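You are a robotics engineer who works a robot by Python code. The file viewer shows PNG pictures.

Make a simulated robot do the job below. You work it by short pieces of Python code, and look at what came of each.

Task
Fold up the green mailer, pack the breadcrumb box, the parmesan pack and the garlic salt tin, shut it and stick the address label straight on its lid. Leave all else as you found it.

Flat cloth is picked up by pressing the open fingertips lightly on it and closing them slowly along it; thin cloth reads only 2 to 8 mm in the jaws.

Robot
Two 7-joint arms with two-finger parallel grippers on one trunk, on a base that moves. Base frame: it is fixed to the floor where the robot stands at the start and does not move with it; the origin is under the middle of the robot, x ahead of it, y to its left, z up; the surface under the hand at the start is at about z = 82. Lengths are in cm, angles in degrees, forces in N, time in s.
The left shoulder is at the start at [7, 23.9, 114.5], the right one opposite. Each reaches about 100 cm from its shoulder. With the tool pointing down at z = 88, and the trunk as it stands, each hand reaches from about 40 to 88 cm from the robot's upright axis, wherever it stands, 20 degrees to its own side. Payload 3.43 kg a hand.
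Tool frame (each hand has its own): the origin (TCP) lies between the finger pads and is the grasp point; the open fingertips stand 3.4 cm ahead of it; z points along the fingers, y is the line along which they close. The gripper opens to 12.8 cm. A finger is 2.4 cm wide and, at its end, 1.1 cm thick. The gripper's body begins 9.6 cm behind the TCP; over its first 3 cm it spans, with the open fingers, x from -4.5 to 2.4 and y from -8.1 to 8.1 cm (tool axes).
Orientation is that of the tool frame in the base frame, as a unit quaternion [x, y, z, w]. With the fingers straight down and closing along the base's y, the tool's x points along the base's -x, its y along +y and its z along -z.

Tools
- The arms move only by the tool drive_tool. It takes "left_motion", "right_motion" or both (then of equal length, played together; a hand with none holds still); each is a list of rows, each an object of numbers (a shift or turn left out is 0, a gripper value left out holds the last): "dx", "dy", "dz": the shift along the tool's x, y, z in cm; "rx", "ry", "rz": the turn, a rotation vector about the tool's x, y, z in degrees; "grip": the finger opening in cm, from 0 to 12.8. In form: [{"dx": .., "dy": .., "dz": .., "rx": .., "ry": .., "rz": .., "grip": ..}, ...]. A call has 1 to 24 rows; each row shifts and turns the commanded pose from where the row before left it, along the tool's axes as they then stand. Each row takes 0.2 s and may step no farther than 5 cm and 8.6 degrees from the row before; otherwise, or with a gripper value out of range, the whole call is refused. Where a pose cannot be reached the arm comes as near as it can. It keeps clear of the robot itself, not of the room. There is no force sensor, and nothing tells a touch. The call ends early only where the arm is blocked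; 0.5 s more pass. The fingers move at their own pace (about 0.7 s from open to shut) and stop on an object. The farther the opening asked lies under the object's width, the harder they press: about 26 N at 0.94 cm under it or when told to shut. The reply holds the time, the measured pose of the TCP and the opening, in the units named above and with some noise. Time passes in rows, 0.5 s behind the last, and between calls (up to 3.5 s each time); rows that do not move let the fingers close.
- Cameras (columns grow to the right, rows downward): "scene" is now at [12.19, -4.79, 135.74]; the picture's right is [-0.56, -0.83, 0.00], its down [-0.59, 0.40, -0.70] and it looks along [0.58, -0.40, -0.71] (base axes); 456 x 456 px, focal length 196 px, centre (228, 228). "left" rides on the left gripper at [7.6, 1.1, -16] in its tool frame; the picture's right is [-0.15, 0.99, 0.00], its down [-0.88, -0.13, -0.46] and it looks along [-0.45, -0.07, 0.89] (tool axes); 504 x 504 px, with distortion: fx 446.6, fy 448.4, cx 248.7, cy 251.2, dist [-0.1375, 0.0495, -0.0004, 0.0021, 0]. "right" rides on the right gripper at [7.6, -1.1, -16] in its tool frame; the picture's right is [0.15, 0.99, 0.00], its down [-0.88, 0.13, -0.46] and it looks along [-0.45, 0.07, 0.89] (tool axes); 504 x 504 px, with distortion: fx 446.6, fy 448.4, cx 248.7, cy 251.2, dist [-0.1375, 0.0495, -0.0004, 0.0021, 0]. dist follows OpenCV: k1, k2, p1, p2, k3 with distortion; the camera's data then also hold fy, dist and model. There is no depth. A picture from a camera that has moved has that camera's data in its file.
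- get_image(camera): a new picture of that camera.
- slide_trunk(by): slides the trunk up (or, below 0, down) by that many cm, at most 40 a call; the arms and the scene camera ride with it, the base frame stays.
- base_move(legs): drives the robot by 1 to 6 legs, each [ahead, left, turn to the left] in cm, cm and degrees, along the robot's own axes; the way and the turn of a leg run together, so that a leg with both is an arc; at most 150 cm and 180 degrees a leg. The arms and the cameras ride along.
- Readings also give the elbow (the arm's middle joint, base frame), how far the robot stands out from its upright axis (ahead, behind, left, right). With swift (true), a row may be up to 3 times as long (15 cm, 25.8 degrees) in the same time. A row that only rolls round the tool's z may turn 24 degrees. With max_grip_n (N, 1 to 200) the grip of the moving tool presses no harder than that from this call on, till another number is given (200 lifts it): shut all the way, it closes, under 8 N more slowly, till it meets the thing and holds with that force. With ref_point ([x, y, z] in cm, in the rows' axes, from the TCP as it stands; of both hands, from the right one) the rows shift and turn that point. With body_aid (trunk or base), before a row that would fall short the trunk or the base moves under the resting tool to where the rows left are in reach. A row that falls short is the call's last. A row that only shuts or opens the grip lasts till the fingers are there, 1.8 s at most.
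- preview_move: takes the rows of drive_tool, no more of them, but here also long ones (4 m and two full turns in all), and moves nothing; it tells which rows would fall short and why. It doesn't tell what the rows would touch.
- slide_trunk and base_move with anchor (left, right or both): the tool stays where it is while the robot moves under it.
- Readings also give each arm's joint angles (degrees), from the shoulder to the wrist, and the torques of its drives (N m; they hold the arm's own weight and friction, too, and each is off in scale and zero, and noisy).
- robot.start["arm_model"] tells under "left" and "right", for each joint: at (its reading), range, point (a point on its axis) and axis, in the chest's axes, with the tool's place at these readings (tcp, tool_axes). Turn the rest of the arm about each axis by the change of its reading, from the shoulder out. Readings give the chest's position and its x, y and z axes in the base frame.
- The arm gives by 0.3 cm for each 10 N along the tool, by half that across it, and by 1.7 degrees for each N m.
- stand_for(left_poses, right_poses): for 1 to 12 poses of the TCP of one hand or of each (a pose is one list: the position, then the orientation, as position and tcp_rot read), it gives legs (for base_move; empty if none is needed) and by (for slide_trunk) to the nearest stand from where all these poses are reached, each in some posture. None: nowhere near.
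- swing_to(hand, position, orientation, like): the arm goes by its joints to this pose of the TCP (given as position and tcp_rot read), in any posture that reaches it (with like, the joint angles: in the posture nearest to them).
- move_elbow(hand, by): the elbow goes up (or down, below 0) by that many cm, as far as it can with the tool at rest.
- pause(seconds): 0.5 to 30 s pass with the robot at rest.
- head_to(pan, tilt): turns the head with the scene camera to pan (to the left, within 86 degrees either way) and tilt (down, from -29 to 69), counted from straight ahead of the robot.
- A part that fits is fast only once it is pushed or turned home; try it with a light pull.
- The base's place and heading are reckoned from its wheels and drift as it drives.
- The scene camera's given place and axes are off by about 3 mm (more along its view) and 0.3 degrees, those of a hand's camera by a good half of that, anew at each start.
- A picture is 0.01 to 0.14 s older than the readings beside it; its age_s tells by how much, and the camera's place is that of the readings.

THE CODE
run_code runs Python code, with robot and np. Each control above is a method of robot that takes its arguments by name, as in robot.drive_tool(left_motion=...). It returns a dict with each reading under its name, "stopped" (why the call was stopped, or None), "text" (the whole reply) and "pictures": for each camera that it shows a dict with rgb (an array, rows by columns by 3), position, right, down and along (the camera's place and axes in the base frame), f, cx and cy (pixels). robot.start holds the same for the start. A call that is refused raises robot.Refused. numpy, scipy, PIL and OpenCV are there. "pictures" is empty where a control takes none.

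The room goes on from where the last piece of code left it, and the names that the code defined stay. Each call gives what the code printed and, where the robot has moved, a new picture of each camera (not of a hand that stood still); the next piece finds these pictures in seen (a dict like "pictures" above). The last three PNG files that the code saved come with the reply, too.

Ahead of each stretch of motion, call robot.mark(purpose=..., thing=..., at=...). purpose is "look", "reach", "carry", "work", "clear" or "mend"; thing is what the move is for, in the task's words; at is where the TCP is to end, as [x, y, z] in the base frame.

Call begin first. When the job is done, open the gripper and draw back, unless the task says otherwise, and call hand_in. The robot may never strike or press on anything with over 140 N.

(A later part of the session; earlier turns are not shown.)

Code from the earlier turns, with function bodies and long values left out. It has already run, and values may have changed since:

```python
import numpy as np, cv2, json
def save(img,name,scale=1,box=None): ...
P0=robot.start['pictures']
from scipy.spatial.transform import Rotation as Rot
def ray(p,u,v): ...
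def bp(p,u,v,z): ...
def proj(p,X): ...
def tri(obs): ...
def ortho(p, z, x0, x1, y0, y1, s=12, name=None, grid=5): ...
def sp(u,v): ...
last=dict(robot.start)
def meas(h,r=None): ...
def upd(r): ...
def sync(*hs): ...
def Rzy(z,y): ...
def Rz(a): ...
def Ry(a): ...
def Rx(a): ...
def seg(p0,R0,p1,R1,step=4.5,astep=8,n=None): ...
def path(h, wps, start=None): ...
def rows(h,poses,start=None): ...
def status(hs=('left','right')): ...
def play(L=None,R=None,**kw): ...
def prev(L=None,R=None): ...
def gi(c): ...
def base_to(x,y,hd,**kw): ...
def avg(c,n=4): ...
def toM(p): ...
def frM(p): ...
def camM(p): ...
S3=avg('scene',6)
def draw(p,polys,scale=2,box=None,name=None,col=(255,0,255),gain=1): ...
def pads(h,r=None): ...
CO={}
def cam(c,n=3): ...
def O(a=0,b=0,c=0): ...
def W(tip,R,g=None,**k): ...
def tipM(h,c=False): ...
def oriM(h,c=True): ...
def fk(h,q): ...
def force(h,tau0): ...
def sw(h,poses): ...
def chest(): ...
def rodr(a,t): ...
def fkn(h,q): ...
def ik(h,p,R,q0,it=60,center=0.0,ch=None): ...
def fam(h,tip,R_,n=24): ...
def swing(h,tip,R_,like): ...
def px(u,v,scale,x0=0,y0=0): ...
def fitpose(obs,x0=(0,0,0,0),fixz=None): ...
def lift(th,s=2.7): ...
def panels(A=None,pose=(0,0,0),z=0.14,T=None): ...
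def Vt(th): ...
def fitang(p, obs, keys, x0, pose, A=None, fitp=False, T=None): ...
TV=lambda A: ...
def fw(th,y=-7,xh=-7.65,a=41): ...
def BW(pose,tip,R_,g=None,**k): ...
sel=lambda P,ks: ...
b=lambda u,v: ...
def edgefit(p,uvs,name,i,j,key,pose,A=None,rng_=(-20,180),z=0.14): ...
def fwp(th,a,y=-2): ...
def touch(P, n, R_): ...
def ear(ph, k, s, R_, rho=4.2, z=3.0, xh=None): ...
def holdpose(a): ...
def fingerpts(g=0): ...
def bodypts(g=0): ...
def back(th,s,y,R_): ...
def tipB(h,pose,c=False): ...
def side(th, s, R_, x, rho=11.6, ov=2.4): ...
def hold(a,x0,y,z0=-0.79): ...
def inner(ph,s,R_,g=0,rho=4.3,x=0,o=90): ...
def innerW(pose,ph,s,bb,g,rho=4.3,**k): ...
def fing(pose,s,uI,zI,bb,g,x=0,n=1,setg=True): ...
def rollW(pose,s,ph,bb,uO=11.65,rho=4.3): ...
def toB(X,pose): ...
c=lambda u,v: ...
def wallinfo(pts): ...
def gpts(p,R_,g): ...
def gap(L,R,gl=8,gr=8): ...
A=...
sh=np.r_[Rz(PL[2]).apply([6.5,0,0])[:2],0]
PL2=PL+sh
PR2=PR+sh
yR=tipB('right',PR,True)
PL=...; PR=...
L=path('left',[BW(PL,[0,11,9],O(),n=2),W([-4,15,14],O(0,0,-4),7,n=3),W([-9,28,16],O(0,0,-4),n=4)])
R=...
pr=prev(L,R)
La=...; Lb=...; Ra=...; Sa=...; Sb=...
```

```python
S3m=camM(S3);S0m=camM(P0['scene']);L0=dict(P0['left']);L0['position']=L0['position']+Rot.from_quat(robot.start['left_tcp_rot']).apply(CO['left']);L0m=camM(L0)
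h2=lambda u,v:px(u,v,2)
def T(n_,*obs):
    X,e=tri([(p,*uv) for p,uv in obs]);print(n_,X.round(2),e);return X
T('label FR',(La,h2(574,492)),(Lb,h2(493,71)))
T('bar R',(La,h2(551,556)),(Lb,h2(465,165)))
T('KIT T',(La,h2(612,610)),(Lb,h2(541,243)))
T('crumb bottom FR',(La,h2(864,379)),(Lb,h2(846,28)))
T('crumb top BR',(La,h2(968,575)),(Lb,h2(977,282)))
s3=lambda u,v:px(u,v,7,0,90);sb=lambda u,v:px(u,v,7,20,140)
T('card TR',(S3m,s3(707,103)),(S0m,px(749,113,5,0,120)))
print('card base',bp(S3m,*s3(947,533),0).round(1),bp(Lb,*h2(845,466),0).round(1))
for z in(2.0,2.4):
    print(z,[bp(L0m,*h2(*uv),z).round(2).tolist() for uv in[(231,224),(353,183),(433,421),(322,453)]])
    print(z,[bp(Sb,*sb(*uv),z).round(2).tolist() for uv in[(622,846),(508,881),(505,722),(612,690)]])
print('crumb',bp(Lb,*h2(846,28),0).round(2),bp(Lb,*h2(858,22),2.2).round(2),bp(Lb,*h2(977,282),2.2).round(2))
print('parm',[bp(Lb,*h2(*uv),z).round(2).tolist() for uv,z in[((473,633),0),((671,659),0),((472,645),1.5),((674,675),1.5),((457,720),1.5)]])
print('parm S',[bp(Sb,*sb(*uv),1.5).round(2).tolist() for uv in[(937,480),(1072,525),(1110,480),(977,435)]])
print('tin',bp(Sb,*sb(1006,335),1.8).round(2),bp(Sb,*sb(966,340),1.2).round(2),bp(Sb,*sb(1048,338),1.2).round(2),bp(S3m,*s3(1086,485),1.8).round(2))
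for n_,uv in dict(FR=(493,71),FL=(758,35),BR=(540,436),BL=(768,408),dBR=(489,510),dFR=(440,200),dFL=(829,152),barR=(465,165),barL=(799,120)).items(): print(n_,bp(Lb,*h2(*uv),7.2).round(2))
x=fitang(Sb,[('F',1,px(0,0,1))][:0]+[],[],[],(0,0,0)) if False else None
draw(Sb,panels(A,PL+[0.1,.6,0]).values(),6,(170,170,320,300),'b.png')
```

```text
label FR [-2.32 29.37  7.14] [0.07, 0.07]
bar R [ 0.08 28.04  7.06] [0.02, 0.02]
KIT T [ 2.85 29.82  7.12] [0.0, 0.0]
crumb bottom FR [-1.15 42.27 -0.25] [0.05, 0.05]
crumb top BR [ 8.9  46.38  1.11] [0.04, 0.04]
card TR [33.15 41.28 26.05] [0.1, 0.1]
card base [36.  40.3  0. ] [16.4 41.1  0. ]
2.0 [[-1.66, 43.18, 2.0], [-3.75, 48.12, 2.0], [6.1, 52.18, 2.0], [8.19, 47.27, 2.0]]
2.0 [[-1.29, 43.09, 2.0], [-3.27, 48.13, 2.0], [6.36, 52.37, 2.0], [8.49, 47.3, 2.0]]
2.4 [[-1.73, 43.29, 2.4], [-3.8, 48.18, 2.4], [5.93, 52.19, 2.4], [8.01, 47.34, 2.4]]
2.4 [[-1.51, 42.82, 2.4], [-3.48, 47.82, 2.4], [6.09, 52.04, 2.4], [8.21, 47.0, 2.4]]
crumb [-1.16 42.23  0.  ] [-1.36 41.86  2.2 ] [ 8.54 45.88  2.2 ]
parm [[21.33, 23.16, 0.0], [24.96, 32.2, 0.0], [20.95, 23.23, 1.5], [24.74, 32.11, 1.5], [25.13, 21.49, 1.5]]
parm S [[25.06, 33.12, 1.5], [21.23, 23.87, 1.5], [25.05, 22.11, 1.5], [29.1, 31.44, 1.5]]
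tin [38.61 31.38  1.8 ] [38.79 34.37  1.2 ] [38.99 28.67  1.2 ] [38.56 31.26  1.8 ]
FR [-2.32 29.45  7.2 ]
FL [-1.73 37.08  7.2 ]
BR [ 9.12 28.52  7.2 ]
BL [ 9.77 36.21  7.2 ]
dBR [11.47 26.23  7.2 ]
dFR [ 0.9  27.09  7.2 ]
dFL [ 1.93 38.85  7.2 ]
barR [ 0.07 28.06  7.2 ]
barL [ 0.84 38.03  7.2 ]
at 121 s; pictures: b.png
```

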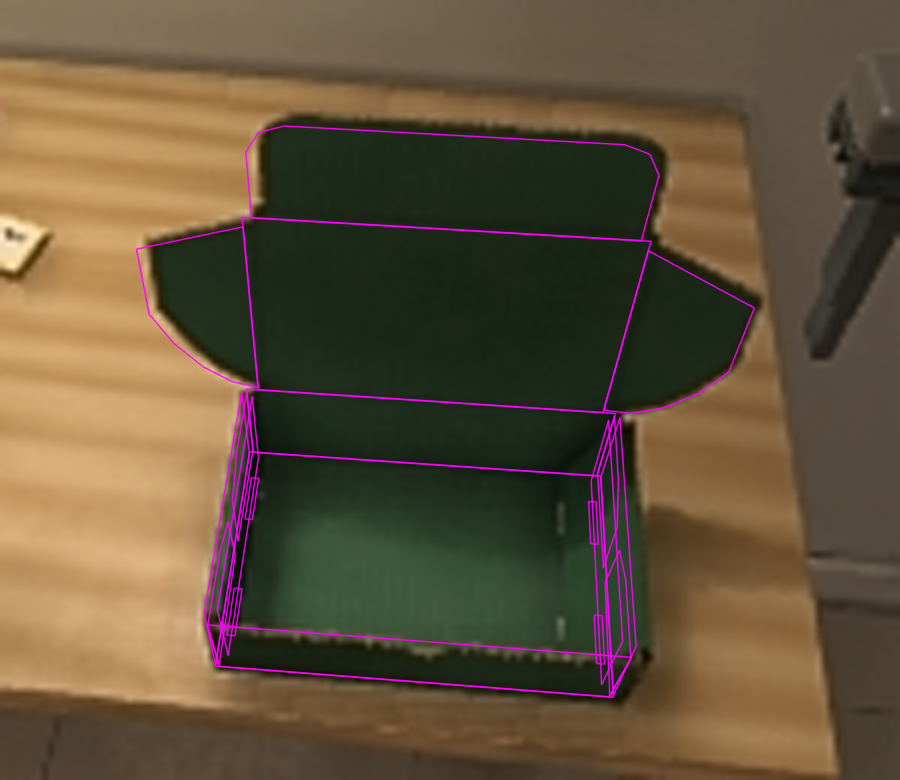

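```python
draw(Sb,[],12,(198,228,288,292),'a.png',gain=2.2)
draw(Sa,[],13,(200,200,280,255),'b.png',gain=2.2)
draw(Ra,[],2,None,'c.png',gain=1.8)
```

```text
at 121 s; pictures: a.png, b.png, c.png
```

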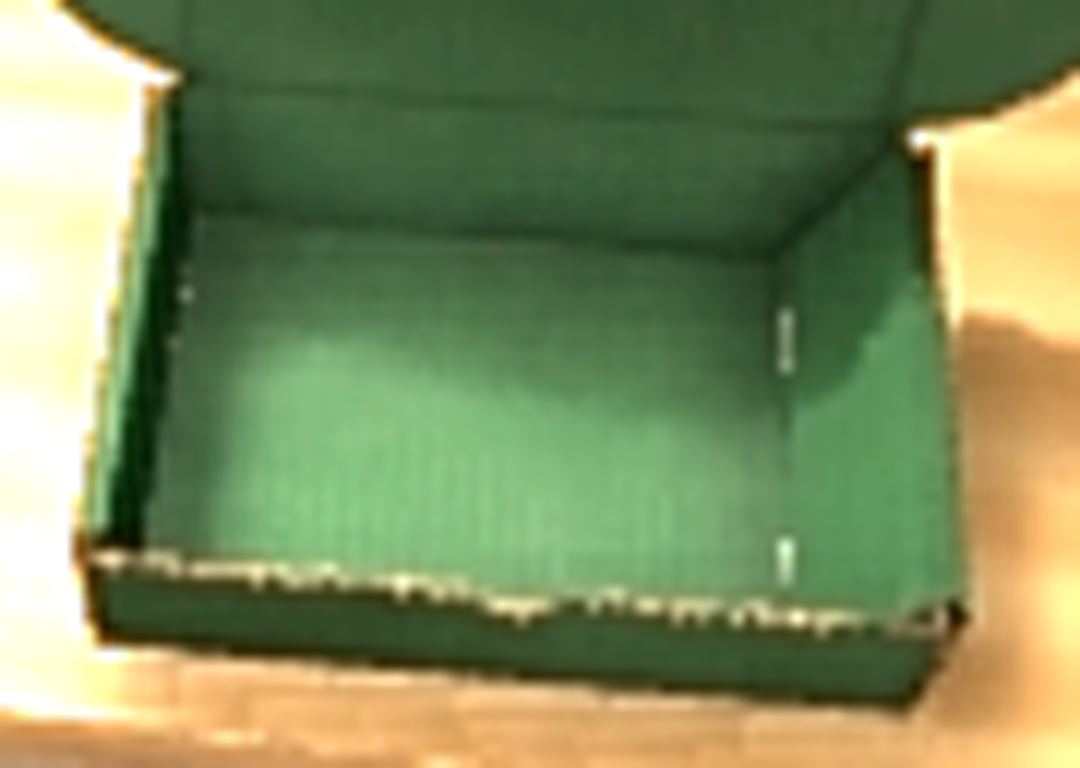

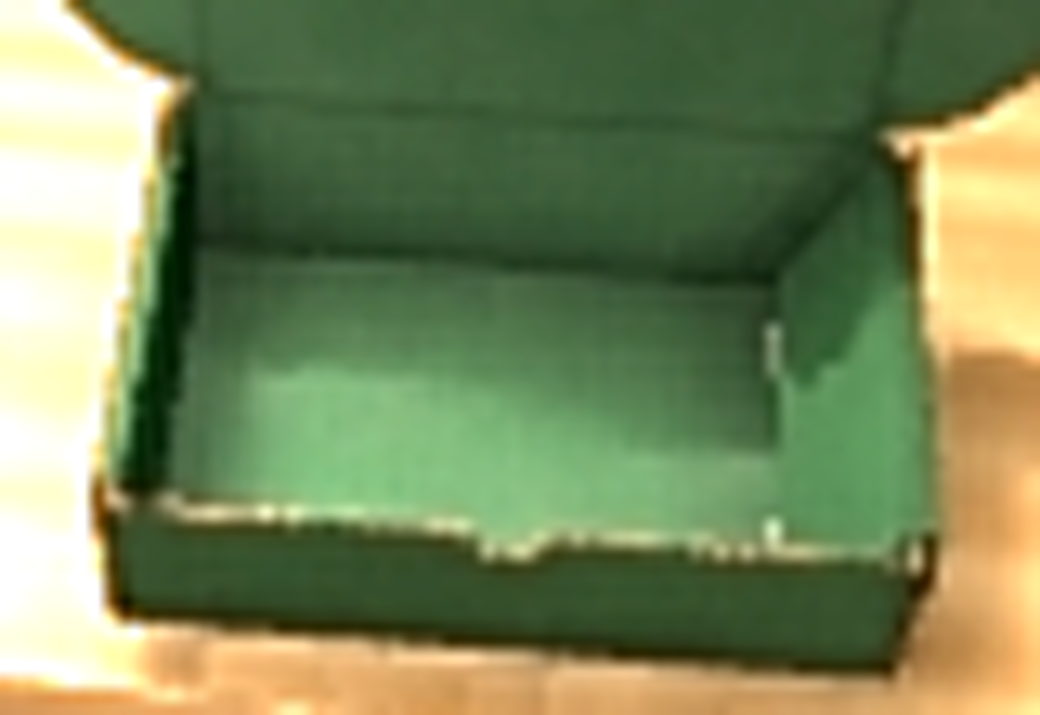

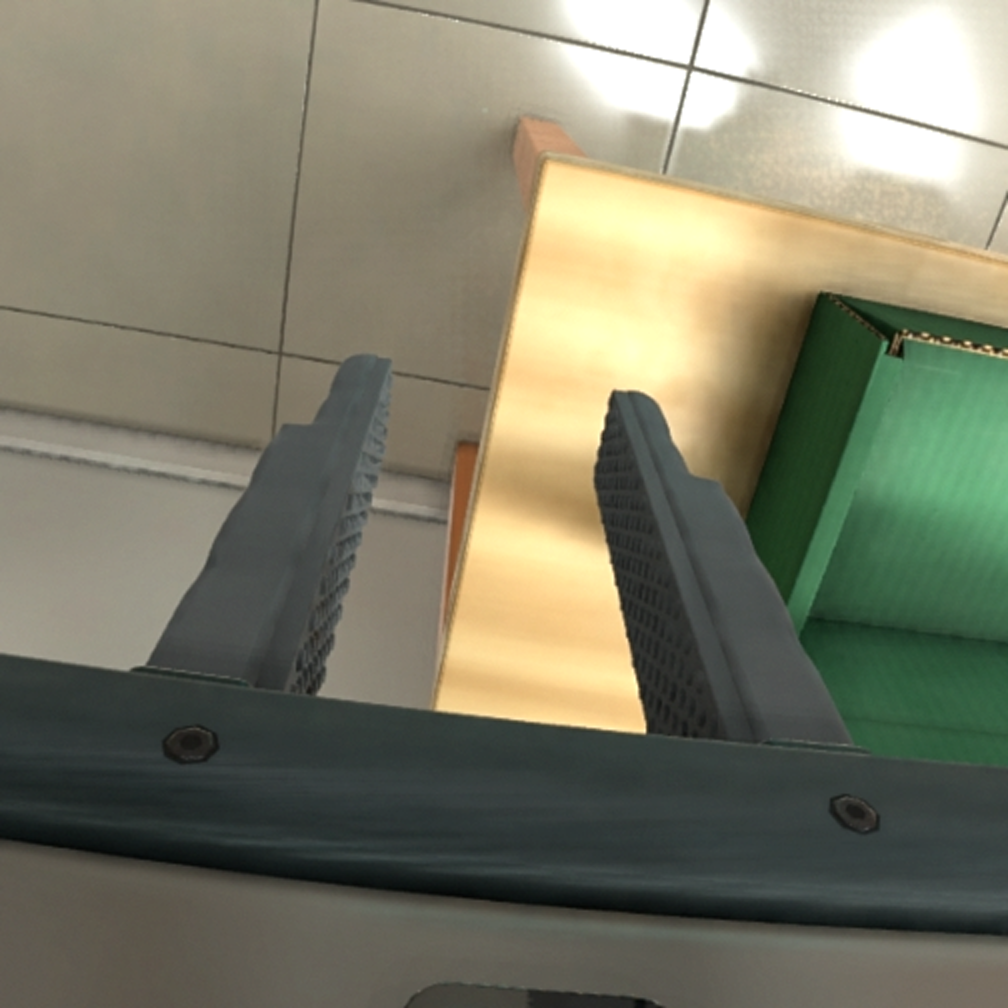

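```python
PR=PL+[0.05,0.0,0]
R=path('right',[BW(PR,[0.5,-21,13],O(),6.6,n=2),BW(PR,[0,-10.4,9],O(),n=3)]);pr=prev(None,R)
if 'every row' in pr['text']:
    robot.mark(purpose='mend',thing='right inner wall of the green mailer (out of its slots)',at=list(map(float,BW(PR,[0,-11,1],O())['p'])))
    r=play(None,R);R9=cam('right')
    draw(R9,sel(panels(A,PR,z=0.2),['B','floor','F','oR','slot']),2,None,'c.png',gain=1.8)
```

```text
every row is in reach
right p [ 36.6  -66.55  94.48] err [-0.18  0.13  0.03] aerr [-0.3  0.2  0.4] g 6.54 q [94.1, 36.8, -110.3, 128.1, 81.1, -74.2, 96.3] tau [28.9, -0.4, 7.8, 1.28, -0.28, 0.39, 0.18] elb [25.67, -96.82, 127.88]
at 123 s; pictures: scene, right, c.png
```

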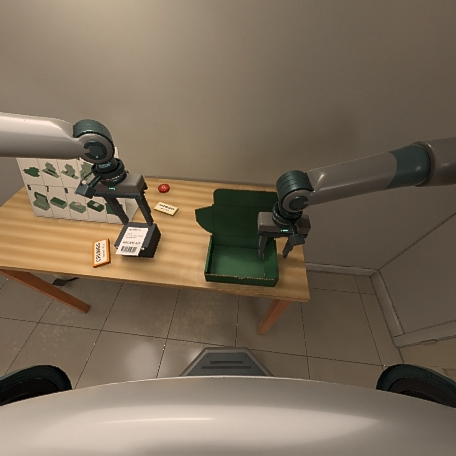

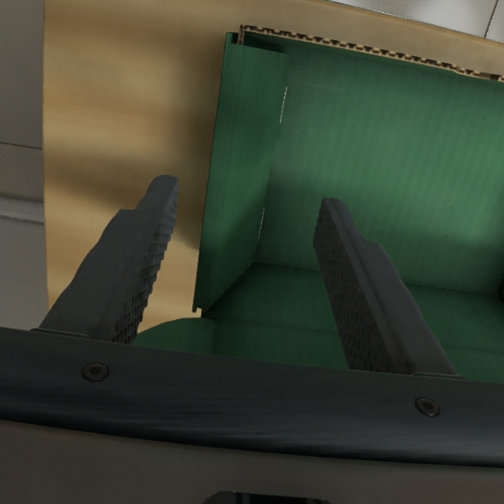

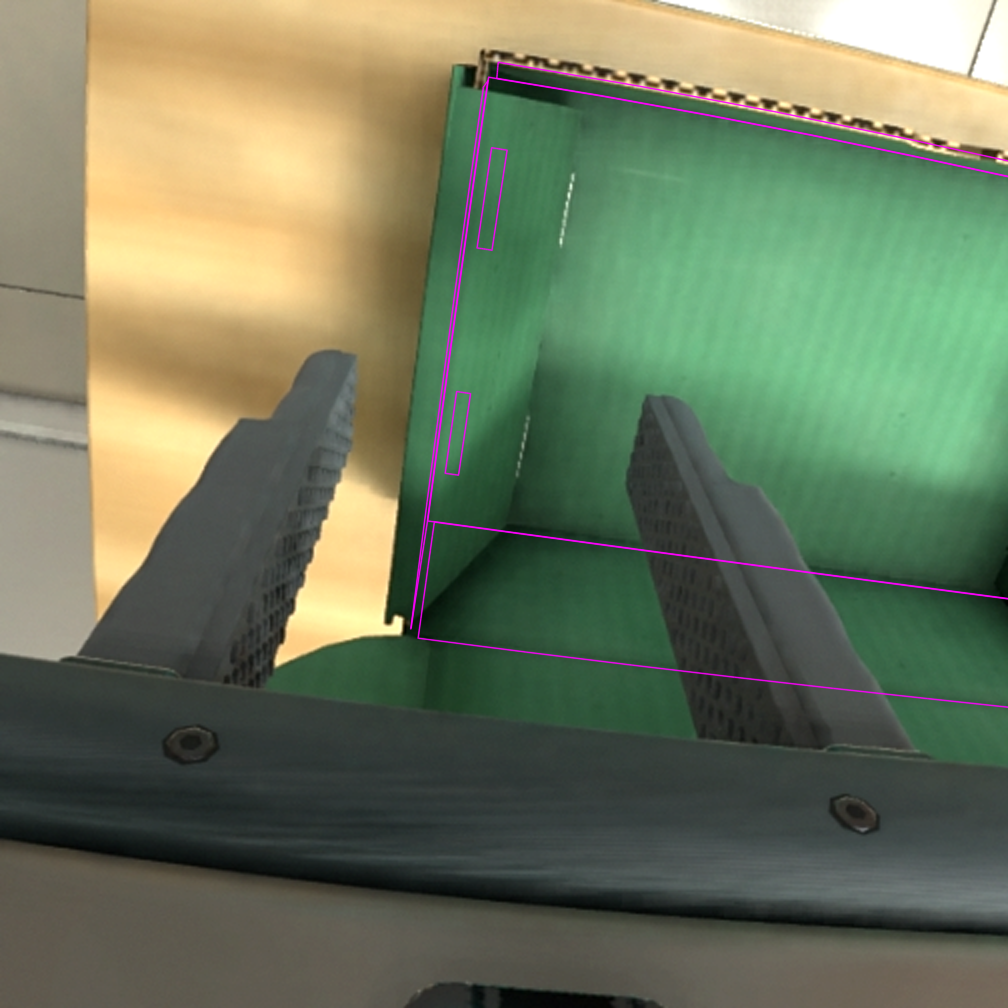

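```python
PR=PR+[-0.25,-0.33,0]
wp=[BW(PR,[0,-10.15,6],O(),4.9,n=1),BW(PR,[0,-10.1,0.75],O(),n=3),BW(PR,[0,-10.0,0.7],O(),3.6,n=1),
    BW(PR,[0,-10.2,0.7],O(),2.8,n=1),BW(PR,[0,-10.55,0.8],O(),2.1,n=1),BW(PR,[0,-10.85,0.9],O(),1.4,n=1),BW(PR,[0,-11.0,1.0],O(),0,n=3)]
R=path('right',wp);r=play(None,R);print(tipB('right',PR))
R9=cam('right');S=cam('scene',6)
draw(R9,[],3,(150,0,400,330),'c.png',gain=1.7)
draw(S,[],12,(198,228,288,292),'a.png',gain=2.2)
```

```text
right p [ 36.18 -67.39  86.23] err [-0.07  0.11 -0.22] aerr [-0.2  0.2  0.2] g 0.87 q [85.2, 37.2, -113.7, 124.3, 70.8, -70.7, 95.7] tau [29.15, 0.38, 7.46, 1.96, -0.38, 0.47, 0.22] elb [25.42, -96.96, 122.17]
[ -0.10979448 -10.93720424   0.78003399]
at 126 s; pictures: scene, right, c.png, a.png
```

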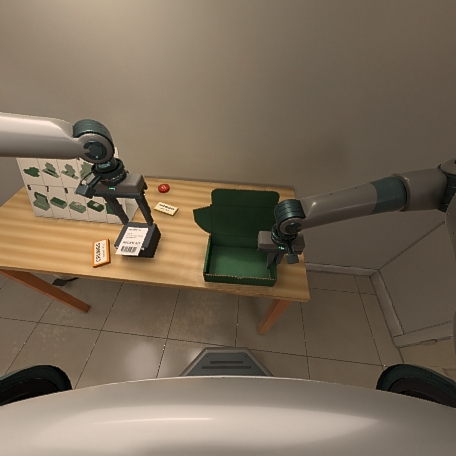

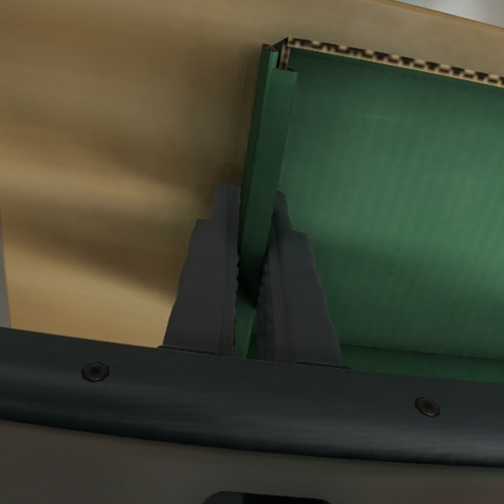

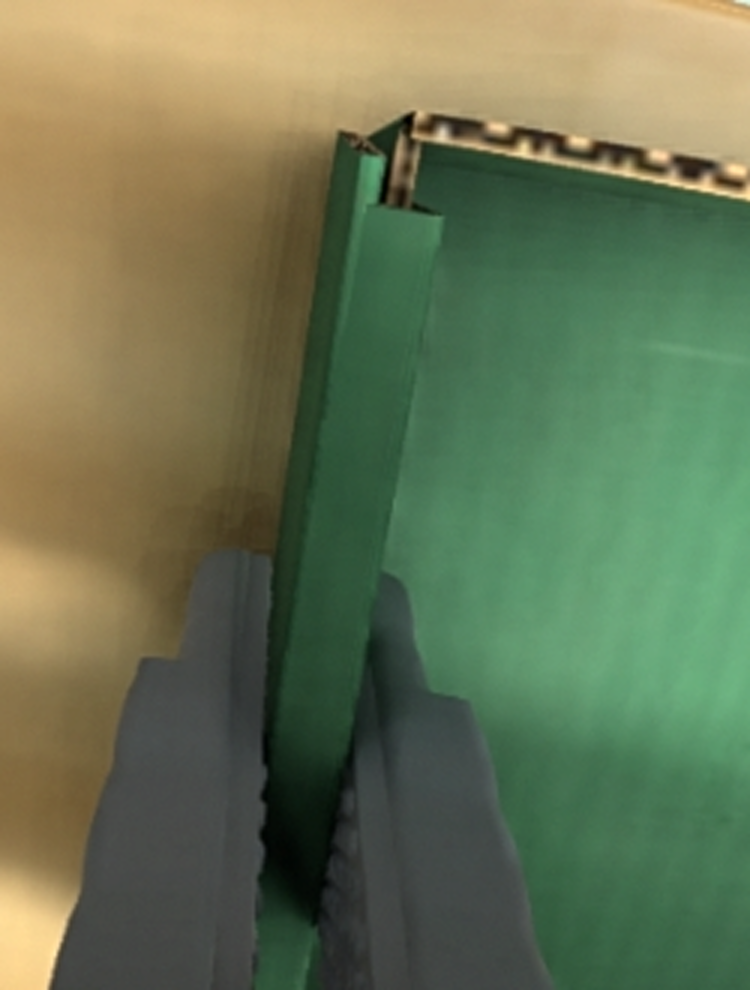

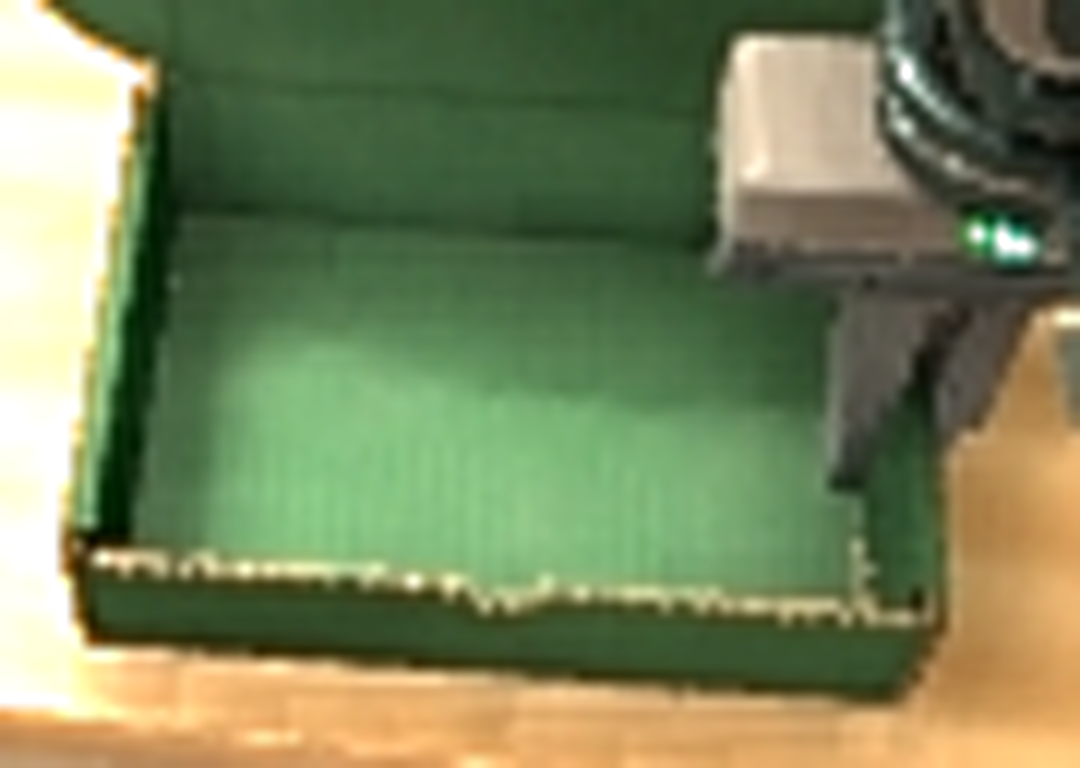

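```python
R=path('right',[BW(PR,[0,-11.0,0.0],O(),n=3),dict(n=2)]);r=play(None,R);print(tipB('right',PR))
S=cam('scene',6);draw(S,[],12,(198,228,288,292),'a.png',gain=2.2)
R=path('right',[BW(PR,[0,-11.0,0.5],O(),0.9,n=2),BW(PR,[0,-11.0,0.6],O(),1.5,n=2),BW(PR,[0,-10.9,0.7],O(),3.2,n=2)]);r=play(None,R)
R9=cam('right');S=cam('scene',6)
draw(R9,[],3,(150,0,400,330),'c.png',gain=1.7)
draw(S,[],12,(198,228,288,292),'b.png',gain=2.2)
```

```text
right p [ 36.35 -67.51  86.17] err [ 0.1  -0.01  0.72] aerr [-0.2 -0.3  0.2] g 0.87 q [84.9, 37.3, -113.6, 124.1, 70.3, -70.6, 95.5] tau [19.72, 0.17, 2.1, 0.51, -0.71, 0.68, 0.26] elb [25.16, -97.22, 121.88]
[  0.11620574 -10.98192859   0.72006797]
right p [ 36.17 -67.47  86.03] err [-0.12 -0.07 -0.12] aerr [-0.1 -0.1  0.2] g 3.2 q [84.8, 37.1, -113.6, 124.1, 70.4, -70.8, 95.7] tau [28.85, 0.3, 7.82, 2.0, -0.21, 0.3, 0.23] elb [25.05, -97.19, 121.98]
at 130 s; pictures: scene, right, a.png, c.png, b.png
```

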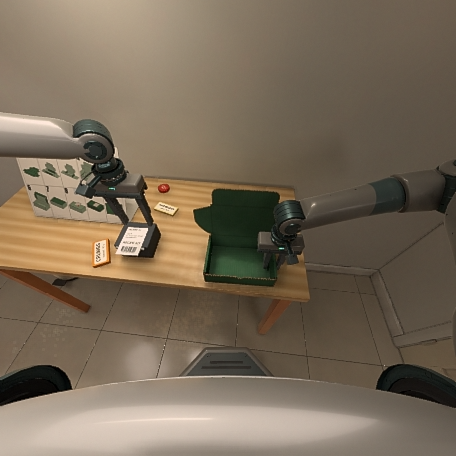

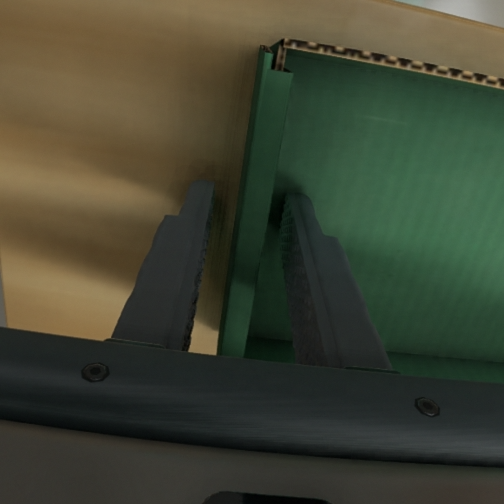

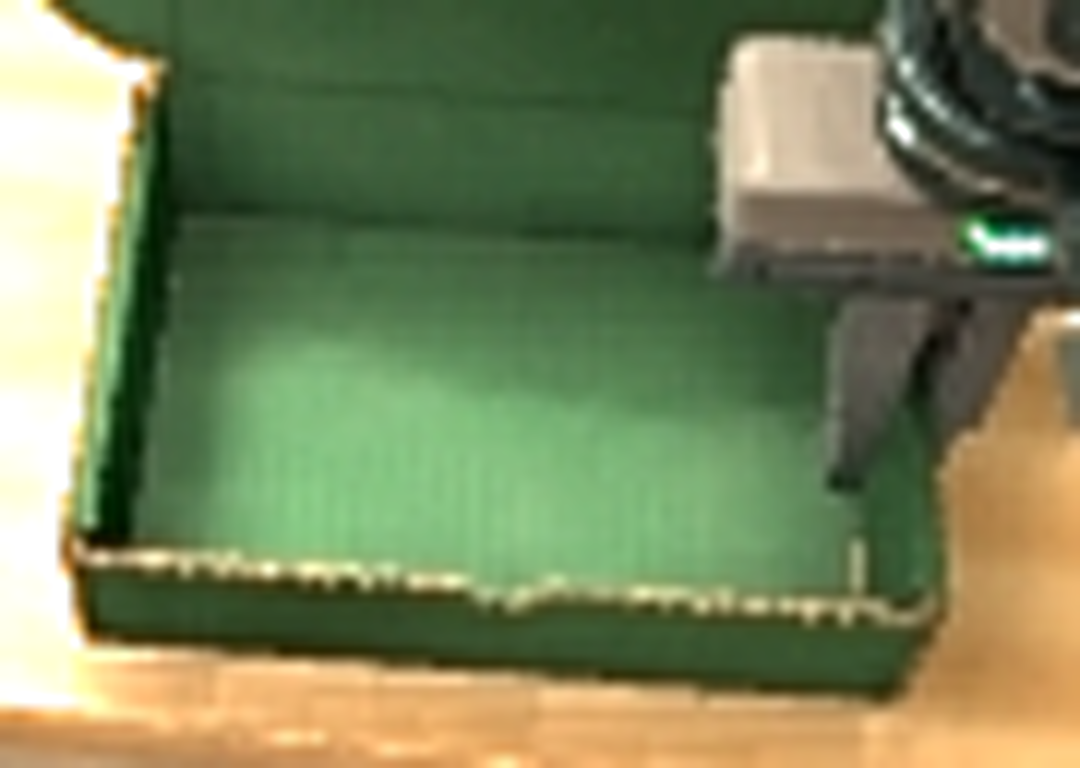

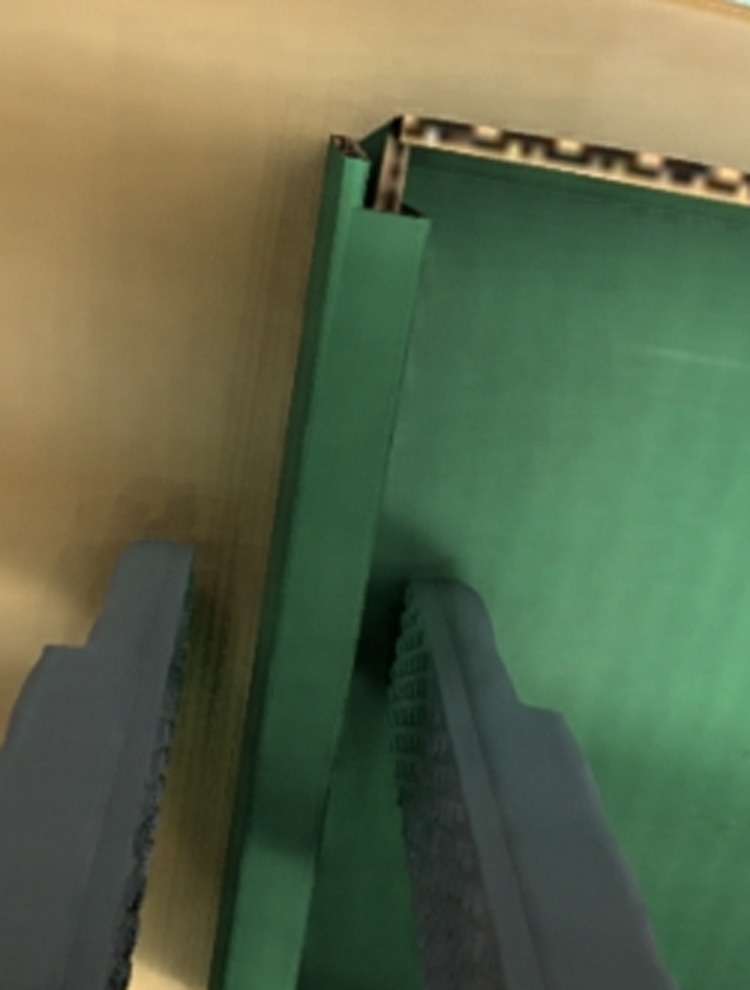

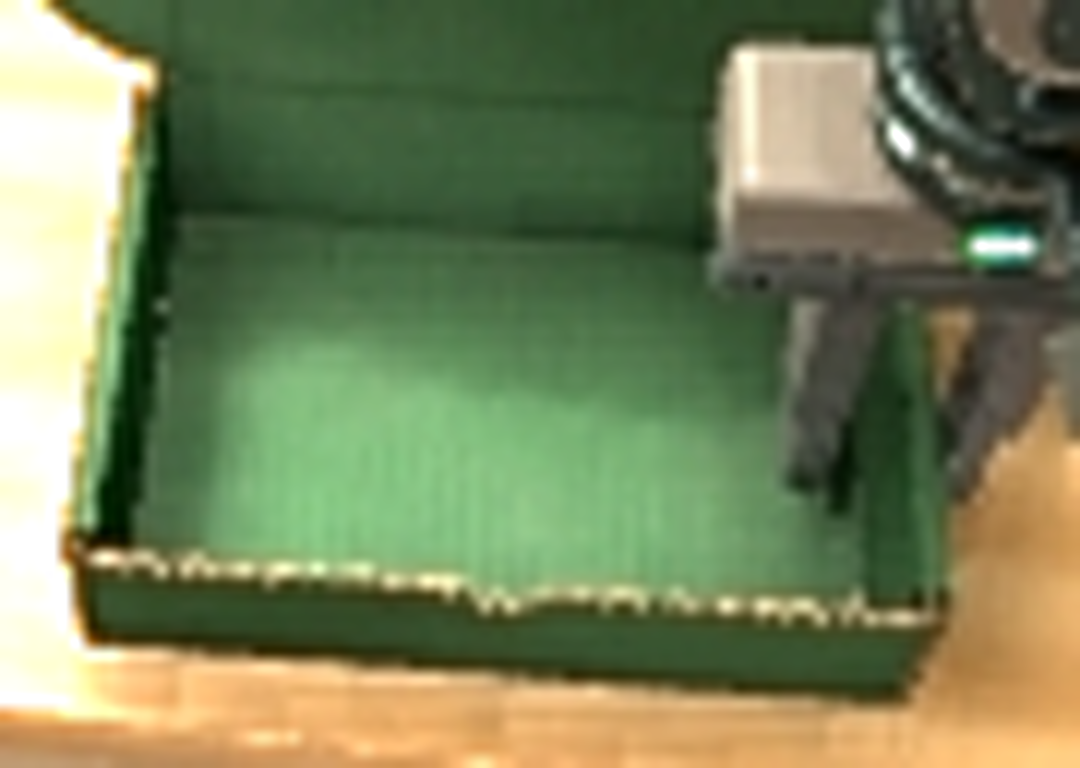

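```python
R=path('right',[BW(PR,[0,-10.9,9],O(),n=3),BW(PR,[0,-24,14],O(),n=4)])
L=path('left',[W([2.6,46.6,11],O(0,0,20),8,n=5),W([2.6,46.6,5],O(0,0,22.3),n=2)])
pr=prev(L,R)
if 'every row' in pr['text']:
    robot.mark(purpose='reach',thing='breadcrumb box',at=list(map(float,W([2.6,46.6,0.4],O())['p'])))
    r=play(L,R);L9=cam('left');S=cam('scene',6)
    ortho(L9,1.9,-7,14,36,57,40,'c.png',grid=1)
    draw(S,[],12,(198,228,288,292),'b.png',gain=2.2)
```

```text
every row is in reach
left p [57.56 -8.44 90.69] err [-0.14 -0.11  0.24] aerr [ 0.  -0.3  0. ] g 7.96 q [98.8, 69.8, -122.0, 108.4, 84.8, -66.3, 61.3] tau [15.75, -1.86, 11.0, 0.26, 0.17, -0.24, 0.1] elb [36.36, 14.26, 128.42]
right p [ 31.86 -79.67  99.28] err [-0.04  0.08 -0.17] aerr [-0.1 -0.1  0.2] g 3.2 q [99.1, 59.7, -109.1, 132.7, 85.4, -78.6, 77.1] tau [22.58, -2.49, 7.39, 0.48, -0.29, 0.4, 0.23] elb [11.06, -105.58, 130.02]
at 133 s; pictures: scene, right, left, c.png, b.png
```

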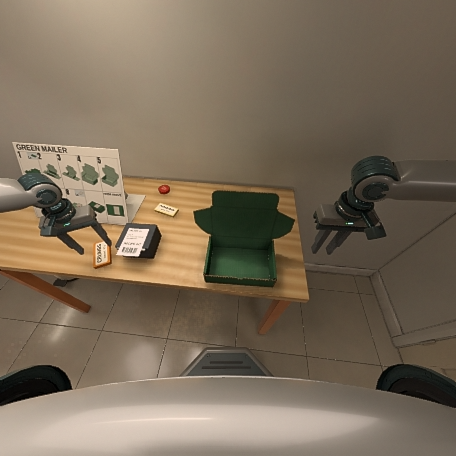

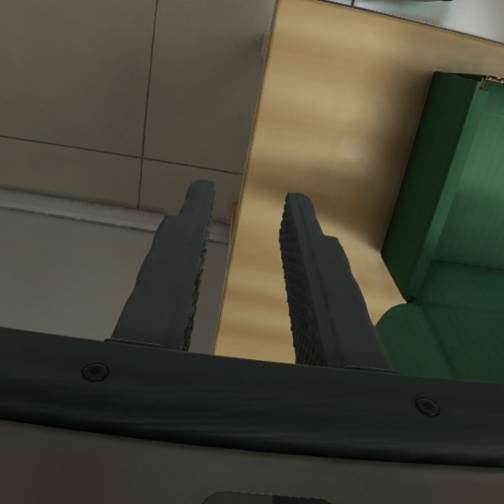

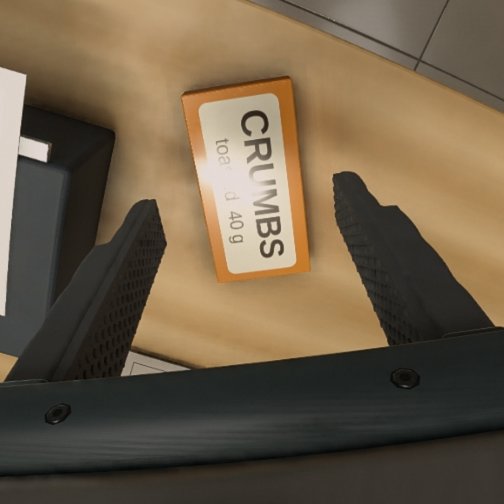

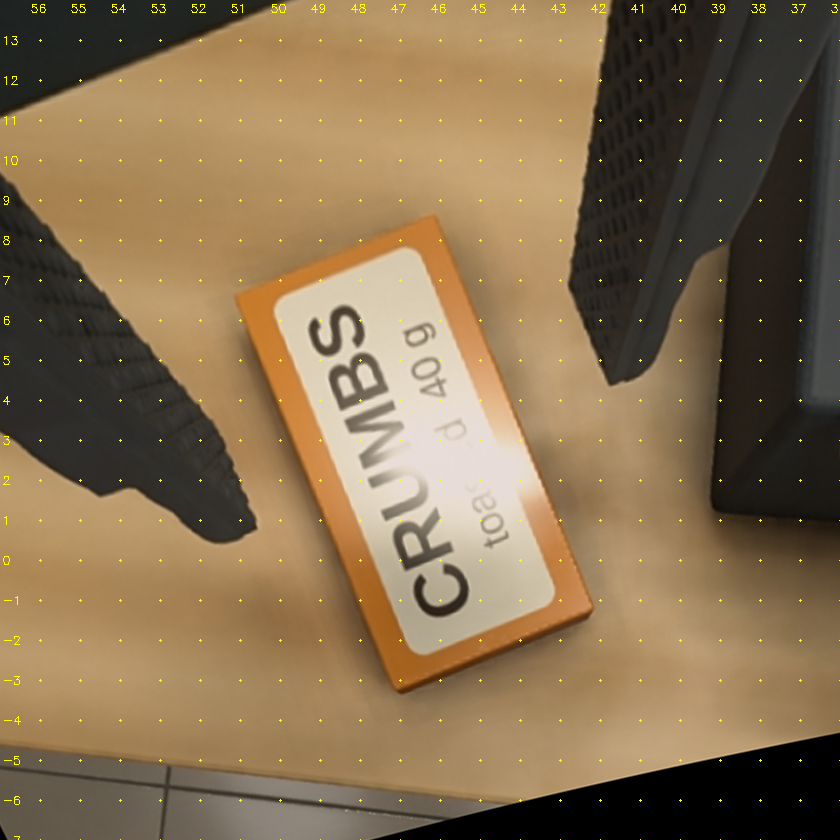

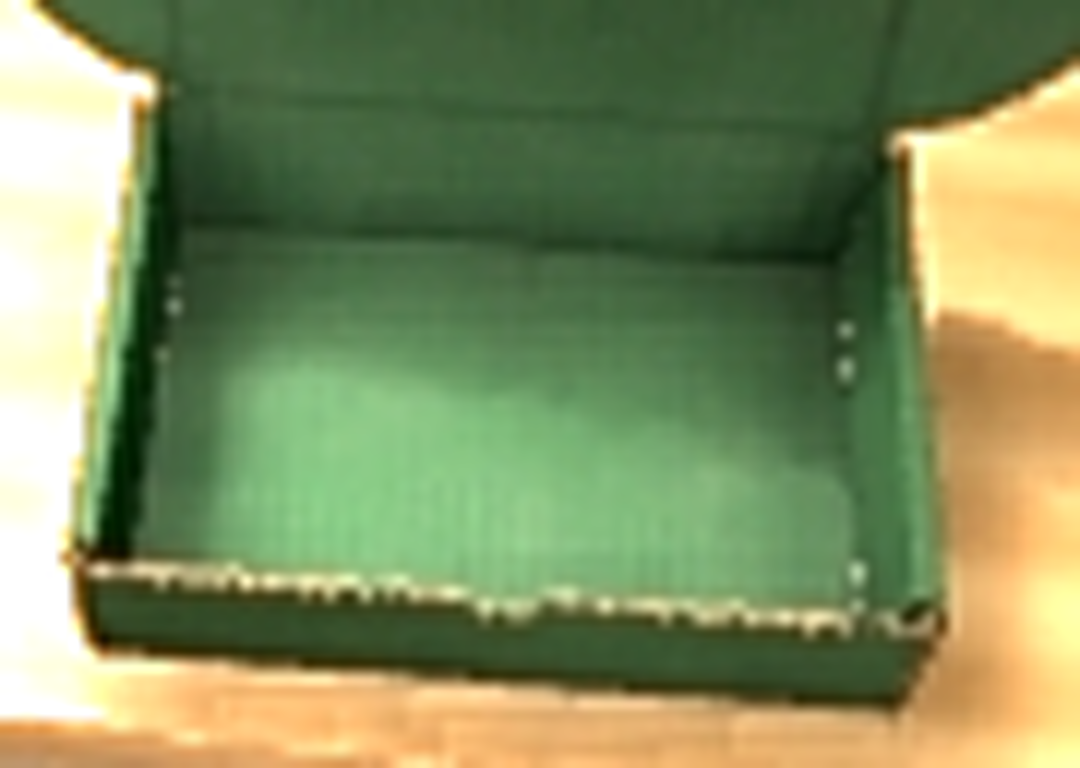

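```python
PL=PR+[0,0.1,0];print(PL)
L=path('left',[W([2.7,46.6,0.35],O(0,0,22.3),n=3),dict(g=0,n=1)])
r=play(L,max_grip_n=14)
if 4.8<last['left_grip_width']<5.8:
    L=path('left',[W([2.4,46,5],O(0,0,22),n=2),W([1.2,42,10.3],O(0,0,18),n=2),BW(PL,[-1,20,11],O(),n=7),BW(PL,[0.2,5.0,9],O(),n=4)])
    pr=prev(L)
    if 'every row' in pr['text']:
        robot.mark(purpose='carry',thing='breadcrumb box',at=list(map(float,BW(PL,[0.3,5,0.7],O())['p'])))
        r=play(L);L9=cam('left')
        draw(L9,sel(panels(A,PL,z=0.2),['B','floor','F','oL','oR','slot']),2,None,'c.png',gain=2.2)
```

```text
[-2.05868596 -5.02525453 -4.7296879 ]
left p [57.77 -8.46 85.98] err [-0.02 -0.1   0.18] aerr [ 0.   0.  -0.1] g 5.5 q [92.2, 68.1, -121.1, 105.3, 82.4, -61.7, 61.3] tau [16.28, 0.69, 10.84, 0.36, 0.27, -0.17, 0.12] elb [37.15, 13.63, 126.03]
every row is in reach
left p [ 41.8  -52.37  94.36] err [-0.03  0.02 -0.09] aerr [ 0.2 -0.  -0. ] g 5.49 q [93.8, 15.2, -108.8, 115.4, 85.3, -72.5, 95.8] tau [23.03, 0.94, 11.39, -0.09, 0.19, -0.17, 0.11] elb [52.16, -21.75, 128.78]
at 139 s; pictures: scene, left, c.png
```

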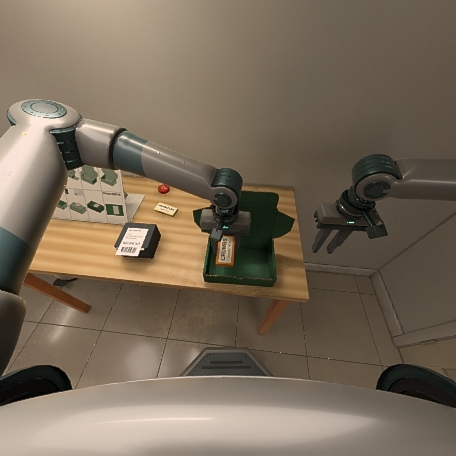

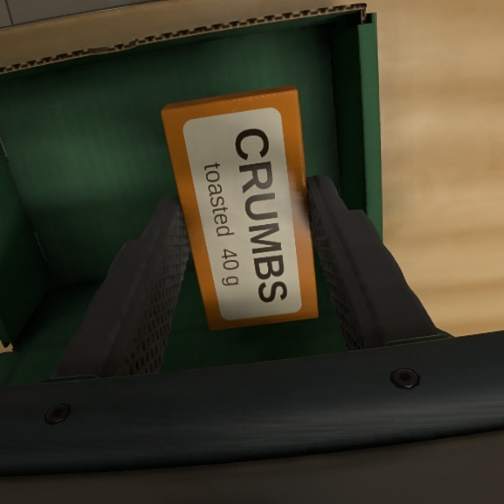

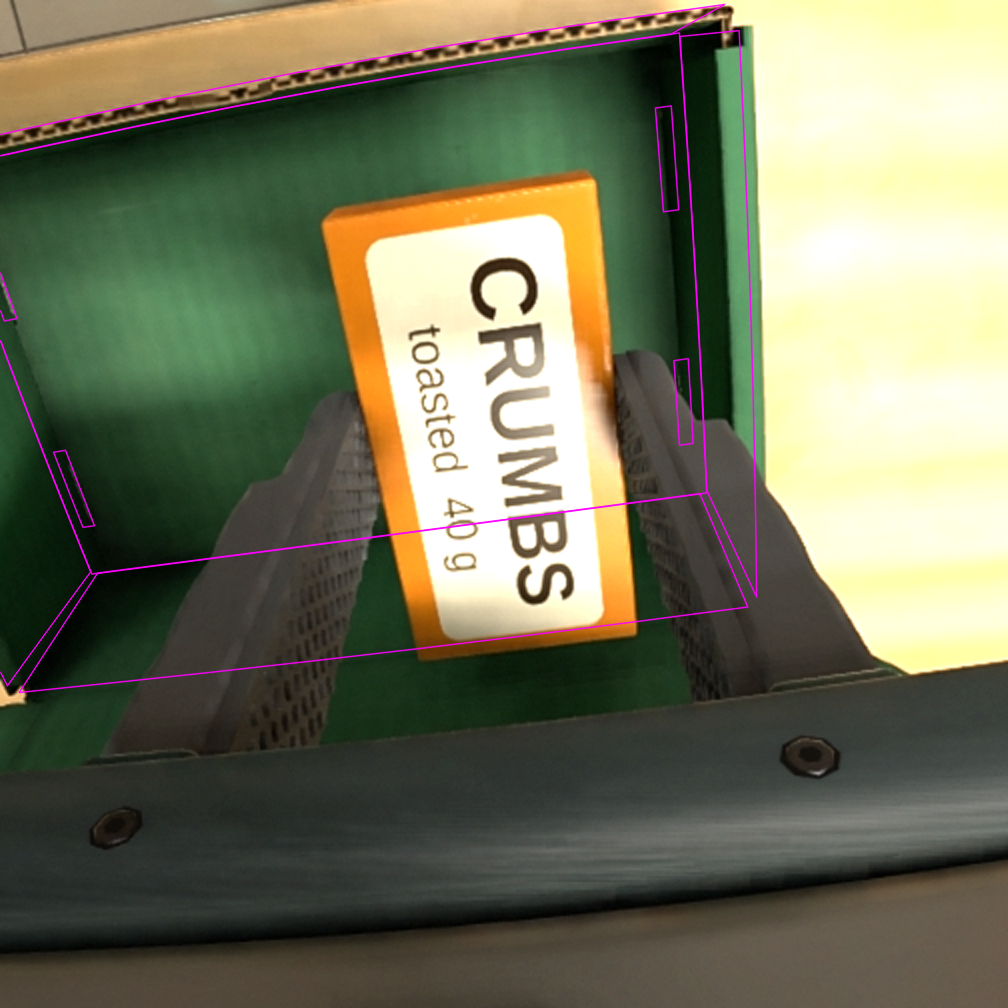

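```python
PL=PL+[0,0.15,0]
L=path('left',[BW(PL,[0.3,5.0,2.5],O(),n=3),BW(PL,[0.3,5.0,0.75],O(),n=2),dict(g=6.6,n=2)]);r=play(L)
L=path('left',[BW(PL,[0.2,5,9.5],O(),n=3),BW(PL,[-0.5,13,11.5],O(0,0,-22),7,n=3),W([2,21.5,11.5],O(0,0,-55),n=4),W([17,25.5,10.5],O(0,0,-95),n=5),W([25.2,26.85,5],O(0,0,-111.9),n=3)])
print(sw('left',L));pr=prev(L)
if 'every row' in pr['text']:
    robot.mark(purpose='reach',thing='parmesan pack',at=list(map(float,W([25.2,26.85,0.4],O())['p'])))
    r=play(L);L9=cam('left');S=cam('scene',6)
    ortho(L9,1.5,16,34,18,38,45,'c.png',grid=1)
```

```text
left p [ 41.87 -52.27  86.17] err [-0.09  0.01 -0.03] aerr [ 0.4  0.1 -0. ] g 6.61 q [86.7, 13.9, -113.8, 111.1, 77.4, -68.7, 95.7] tau [23.64, 1.12, 11.14, 1.42, 0.2, -0.19, 0.19] elb [51.77, -22.44, 122.91]
[49. 48. 47. 46. 45. 43. 43. 43. 43. 44. 47. 50. 53. 56. 59. 62. 65. 68.]
every row is in reach
left p [ 74.4  -33.18  90.49] err [-0.08  0.03  0.04] aerr [0.  0.  0.1] g 6.99 q [87.3, 30.7, -108.1, 67.2, 95.4, -71.0, -75.8] tau [27.76, 1.18, 10.77, -1.42, 0.17, -0.19, 0.13] elb [51.18, -9.94, 125.27]
at 146 s; pictures: scene, left, c.png
```

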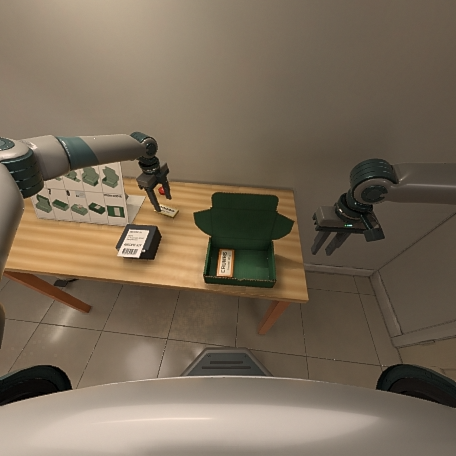

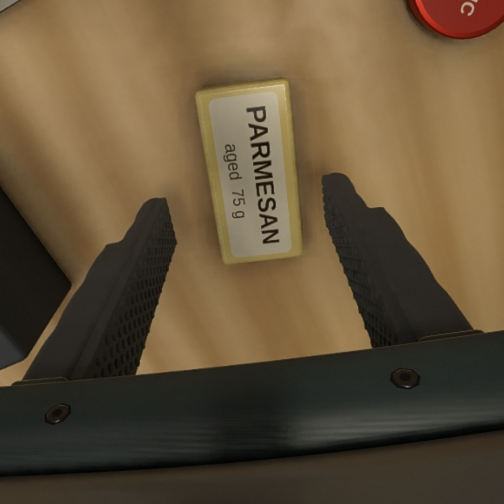

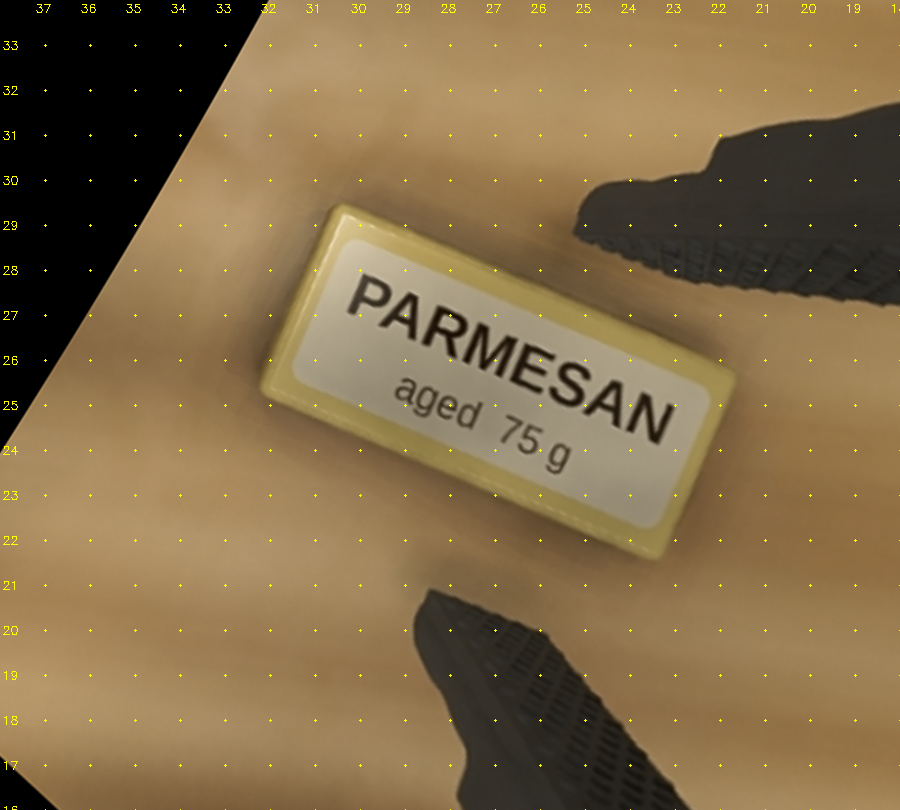

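```python
L=path('left',[W([25.5,26.87,0.3],O(0,0,-113.1),n=3),dict(g=0,n=1)])
r=play(L);zg=tipM('left')[2];print(zg)
if 4.0<last['left_grip_width']<5.0:
    L=path('left',[W([24.8,26.6,5],O(0,0,-112),n=2),W([19,24.5,10.5],O(0,0,-108),n=2),W([2,20.5,11.5],O(0,0,-100),n=5),BW(PL,[-2.2,13,11.5],O(0,0,-90),n=3),BW(PL,[-2.4,-3.4,9],O(0,0,-90),n=5)])
    pr=prev(L)
    if 'every row' in pr['text']:
        robot.mark(purpose='carry',thing='parmesan pack',at=list(map(float,BW(PL,[-2.4,-3.4,0.7],O())['p'])))
        r=play(L);L9=cam('left')
        draw(L9,sel(panels(A,PL,z=0.2),['B','floor','F','oL','oR','slot']),2,None,'c.png',gain=2.2)
```

```text
left p [ 74.67 -33.14  85.87] err [-0.11  0.13  0.12] aerr [ 0.1 -0.2  0.3] g 4.71 q [83.2, 29.0, -107.5, 63.0, 94.0, -68.7, -78.5] tau [27.66, 1.39, 10.11, -1.35, 0.22, -0.3, 0.04] elb [51.15, -11.53, 121.67]
0.420027175840687
every row is in reach
left p [ 36.7  -59.34  94.29] err [ 0.1  -0.05 -0.16] aerr [ 0.1 -0.2 -0.1] g 4.71 q [91.6, 4.5, -104.6, 111.6, 85.8, -76.1, 12.7] tau [23.1, 0.47, 12.44, 0.06, 0.18, -0.14, 0.2] elb [50.72, -29.94, 126.66]
at 153 s; pictures: scene, left, c.png
```

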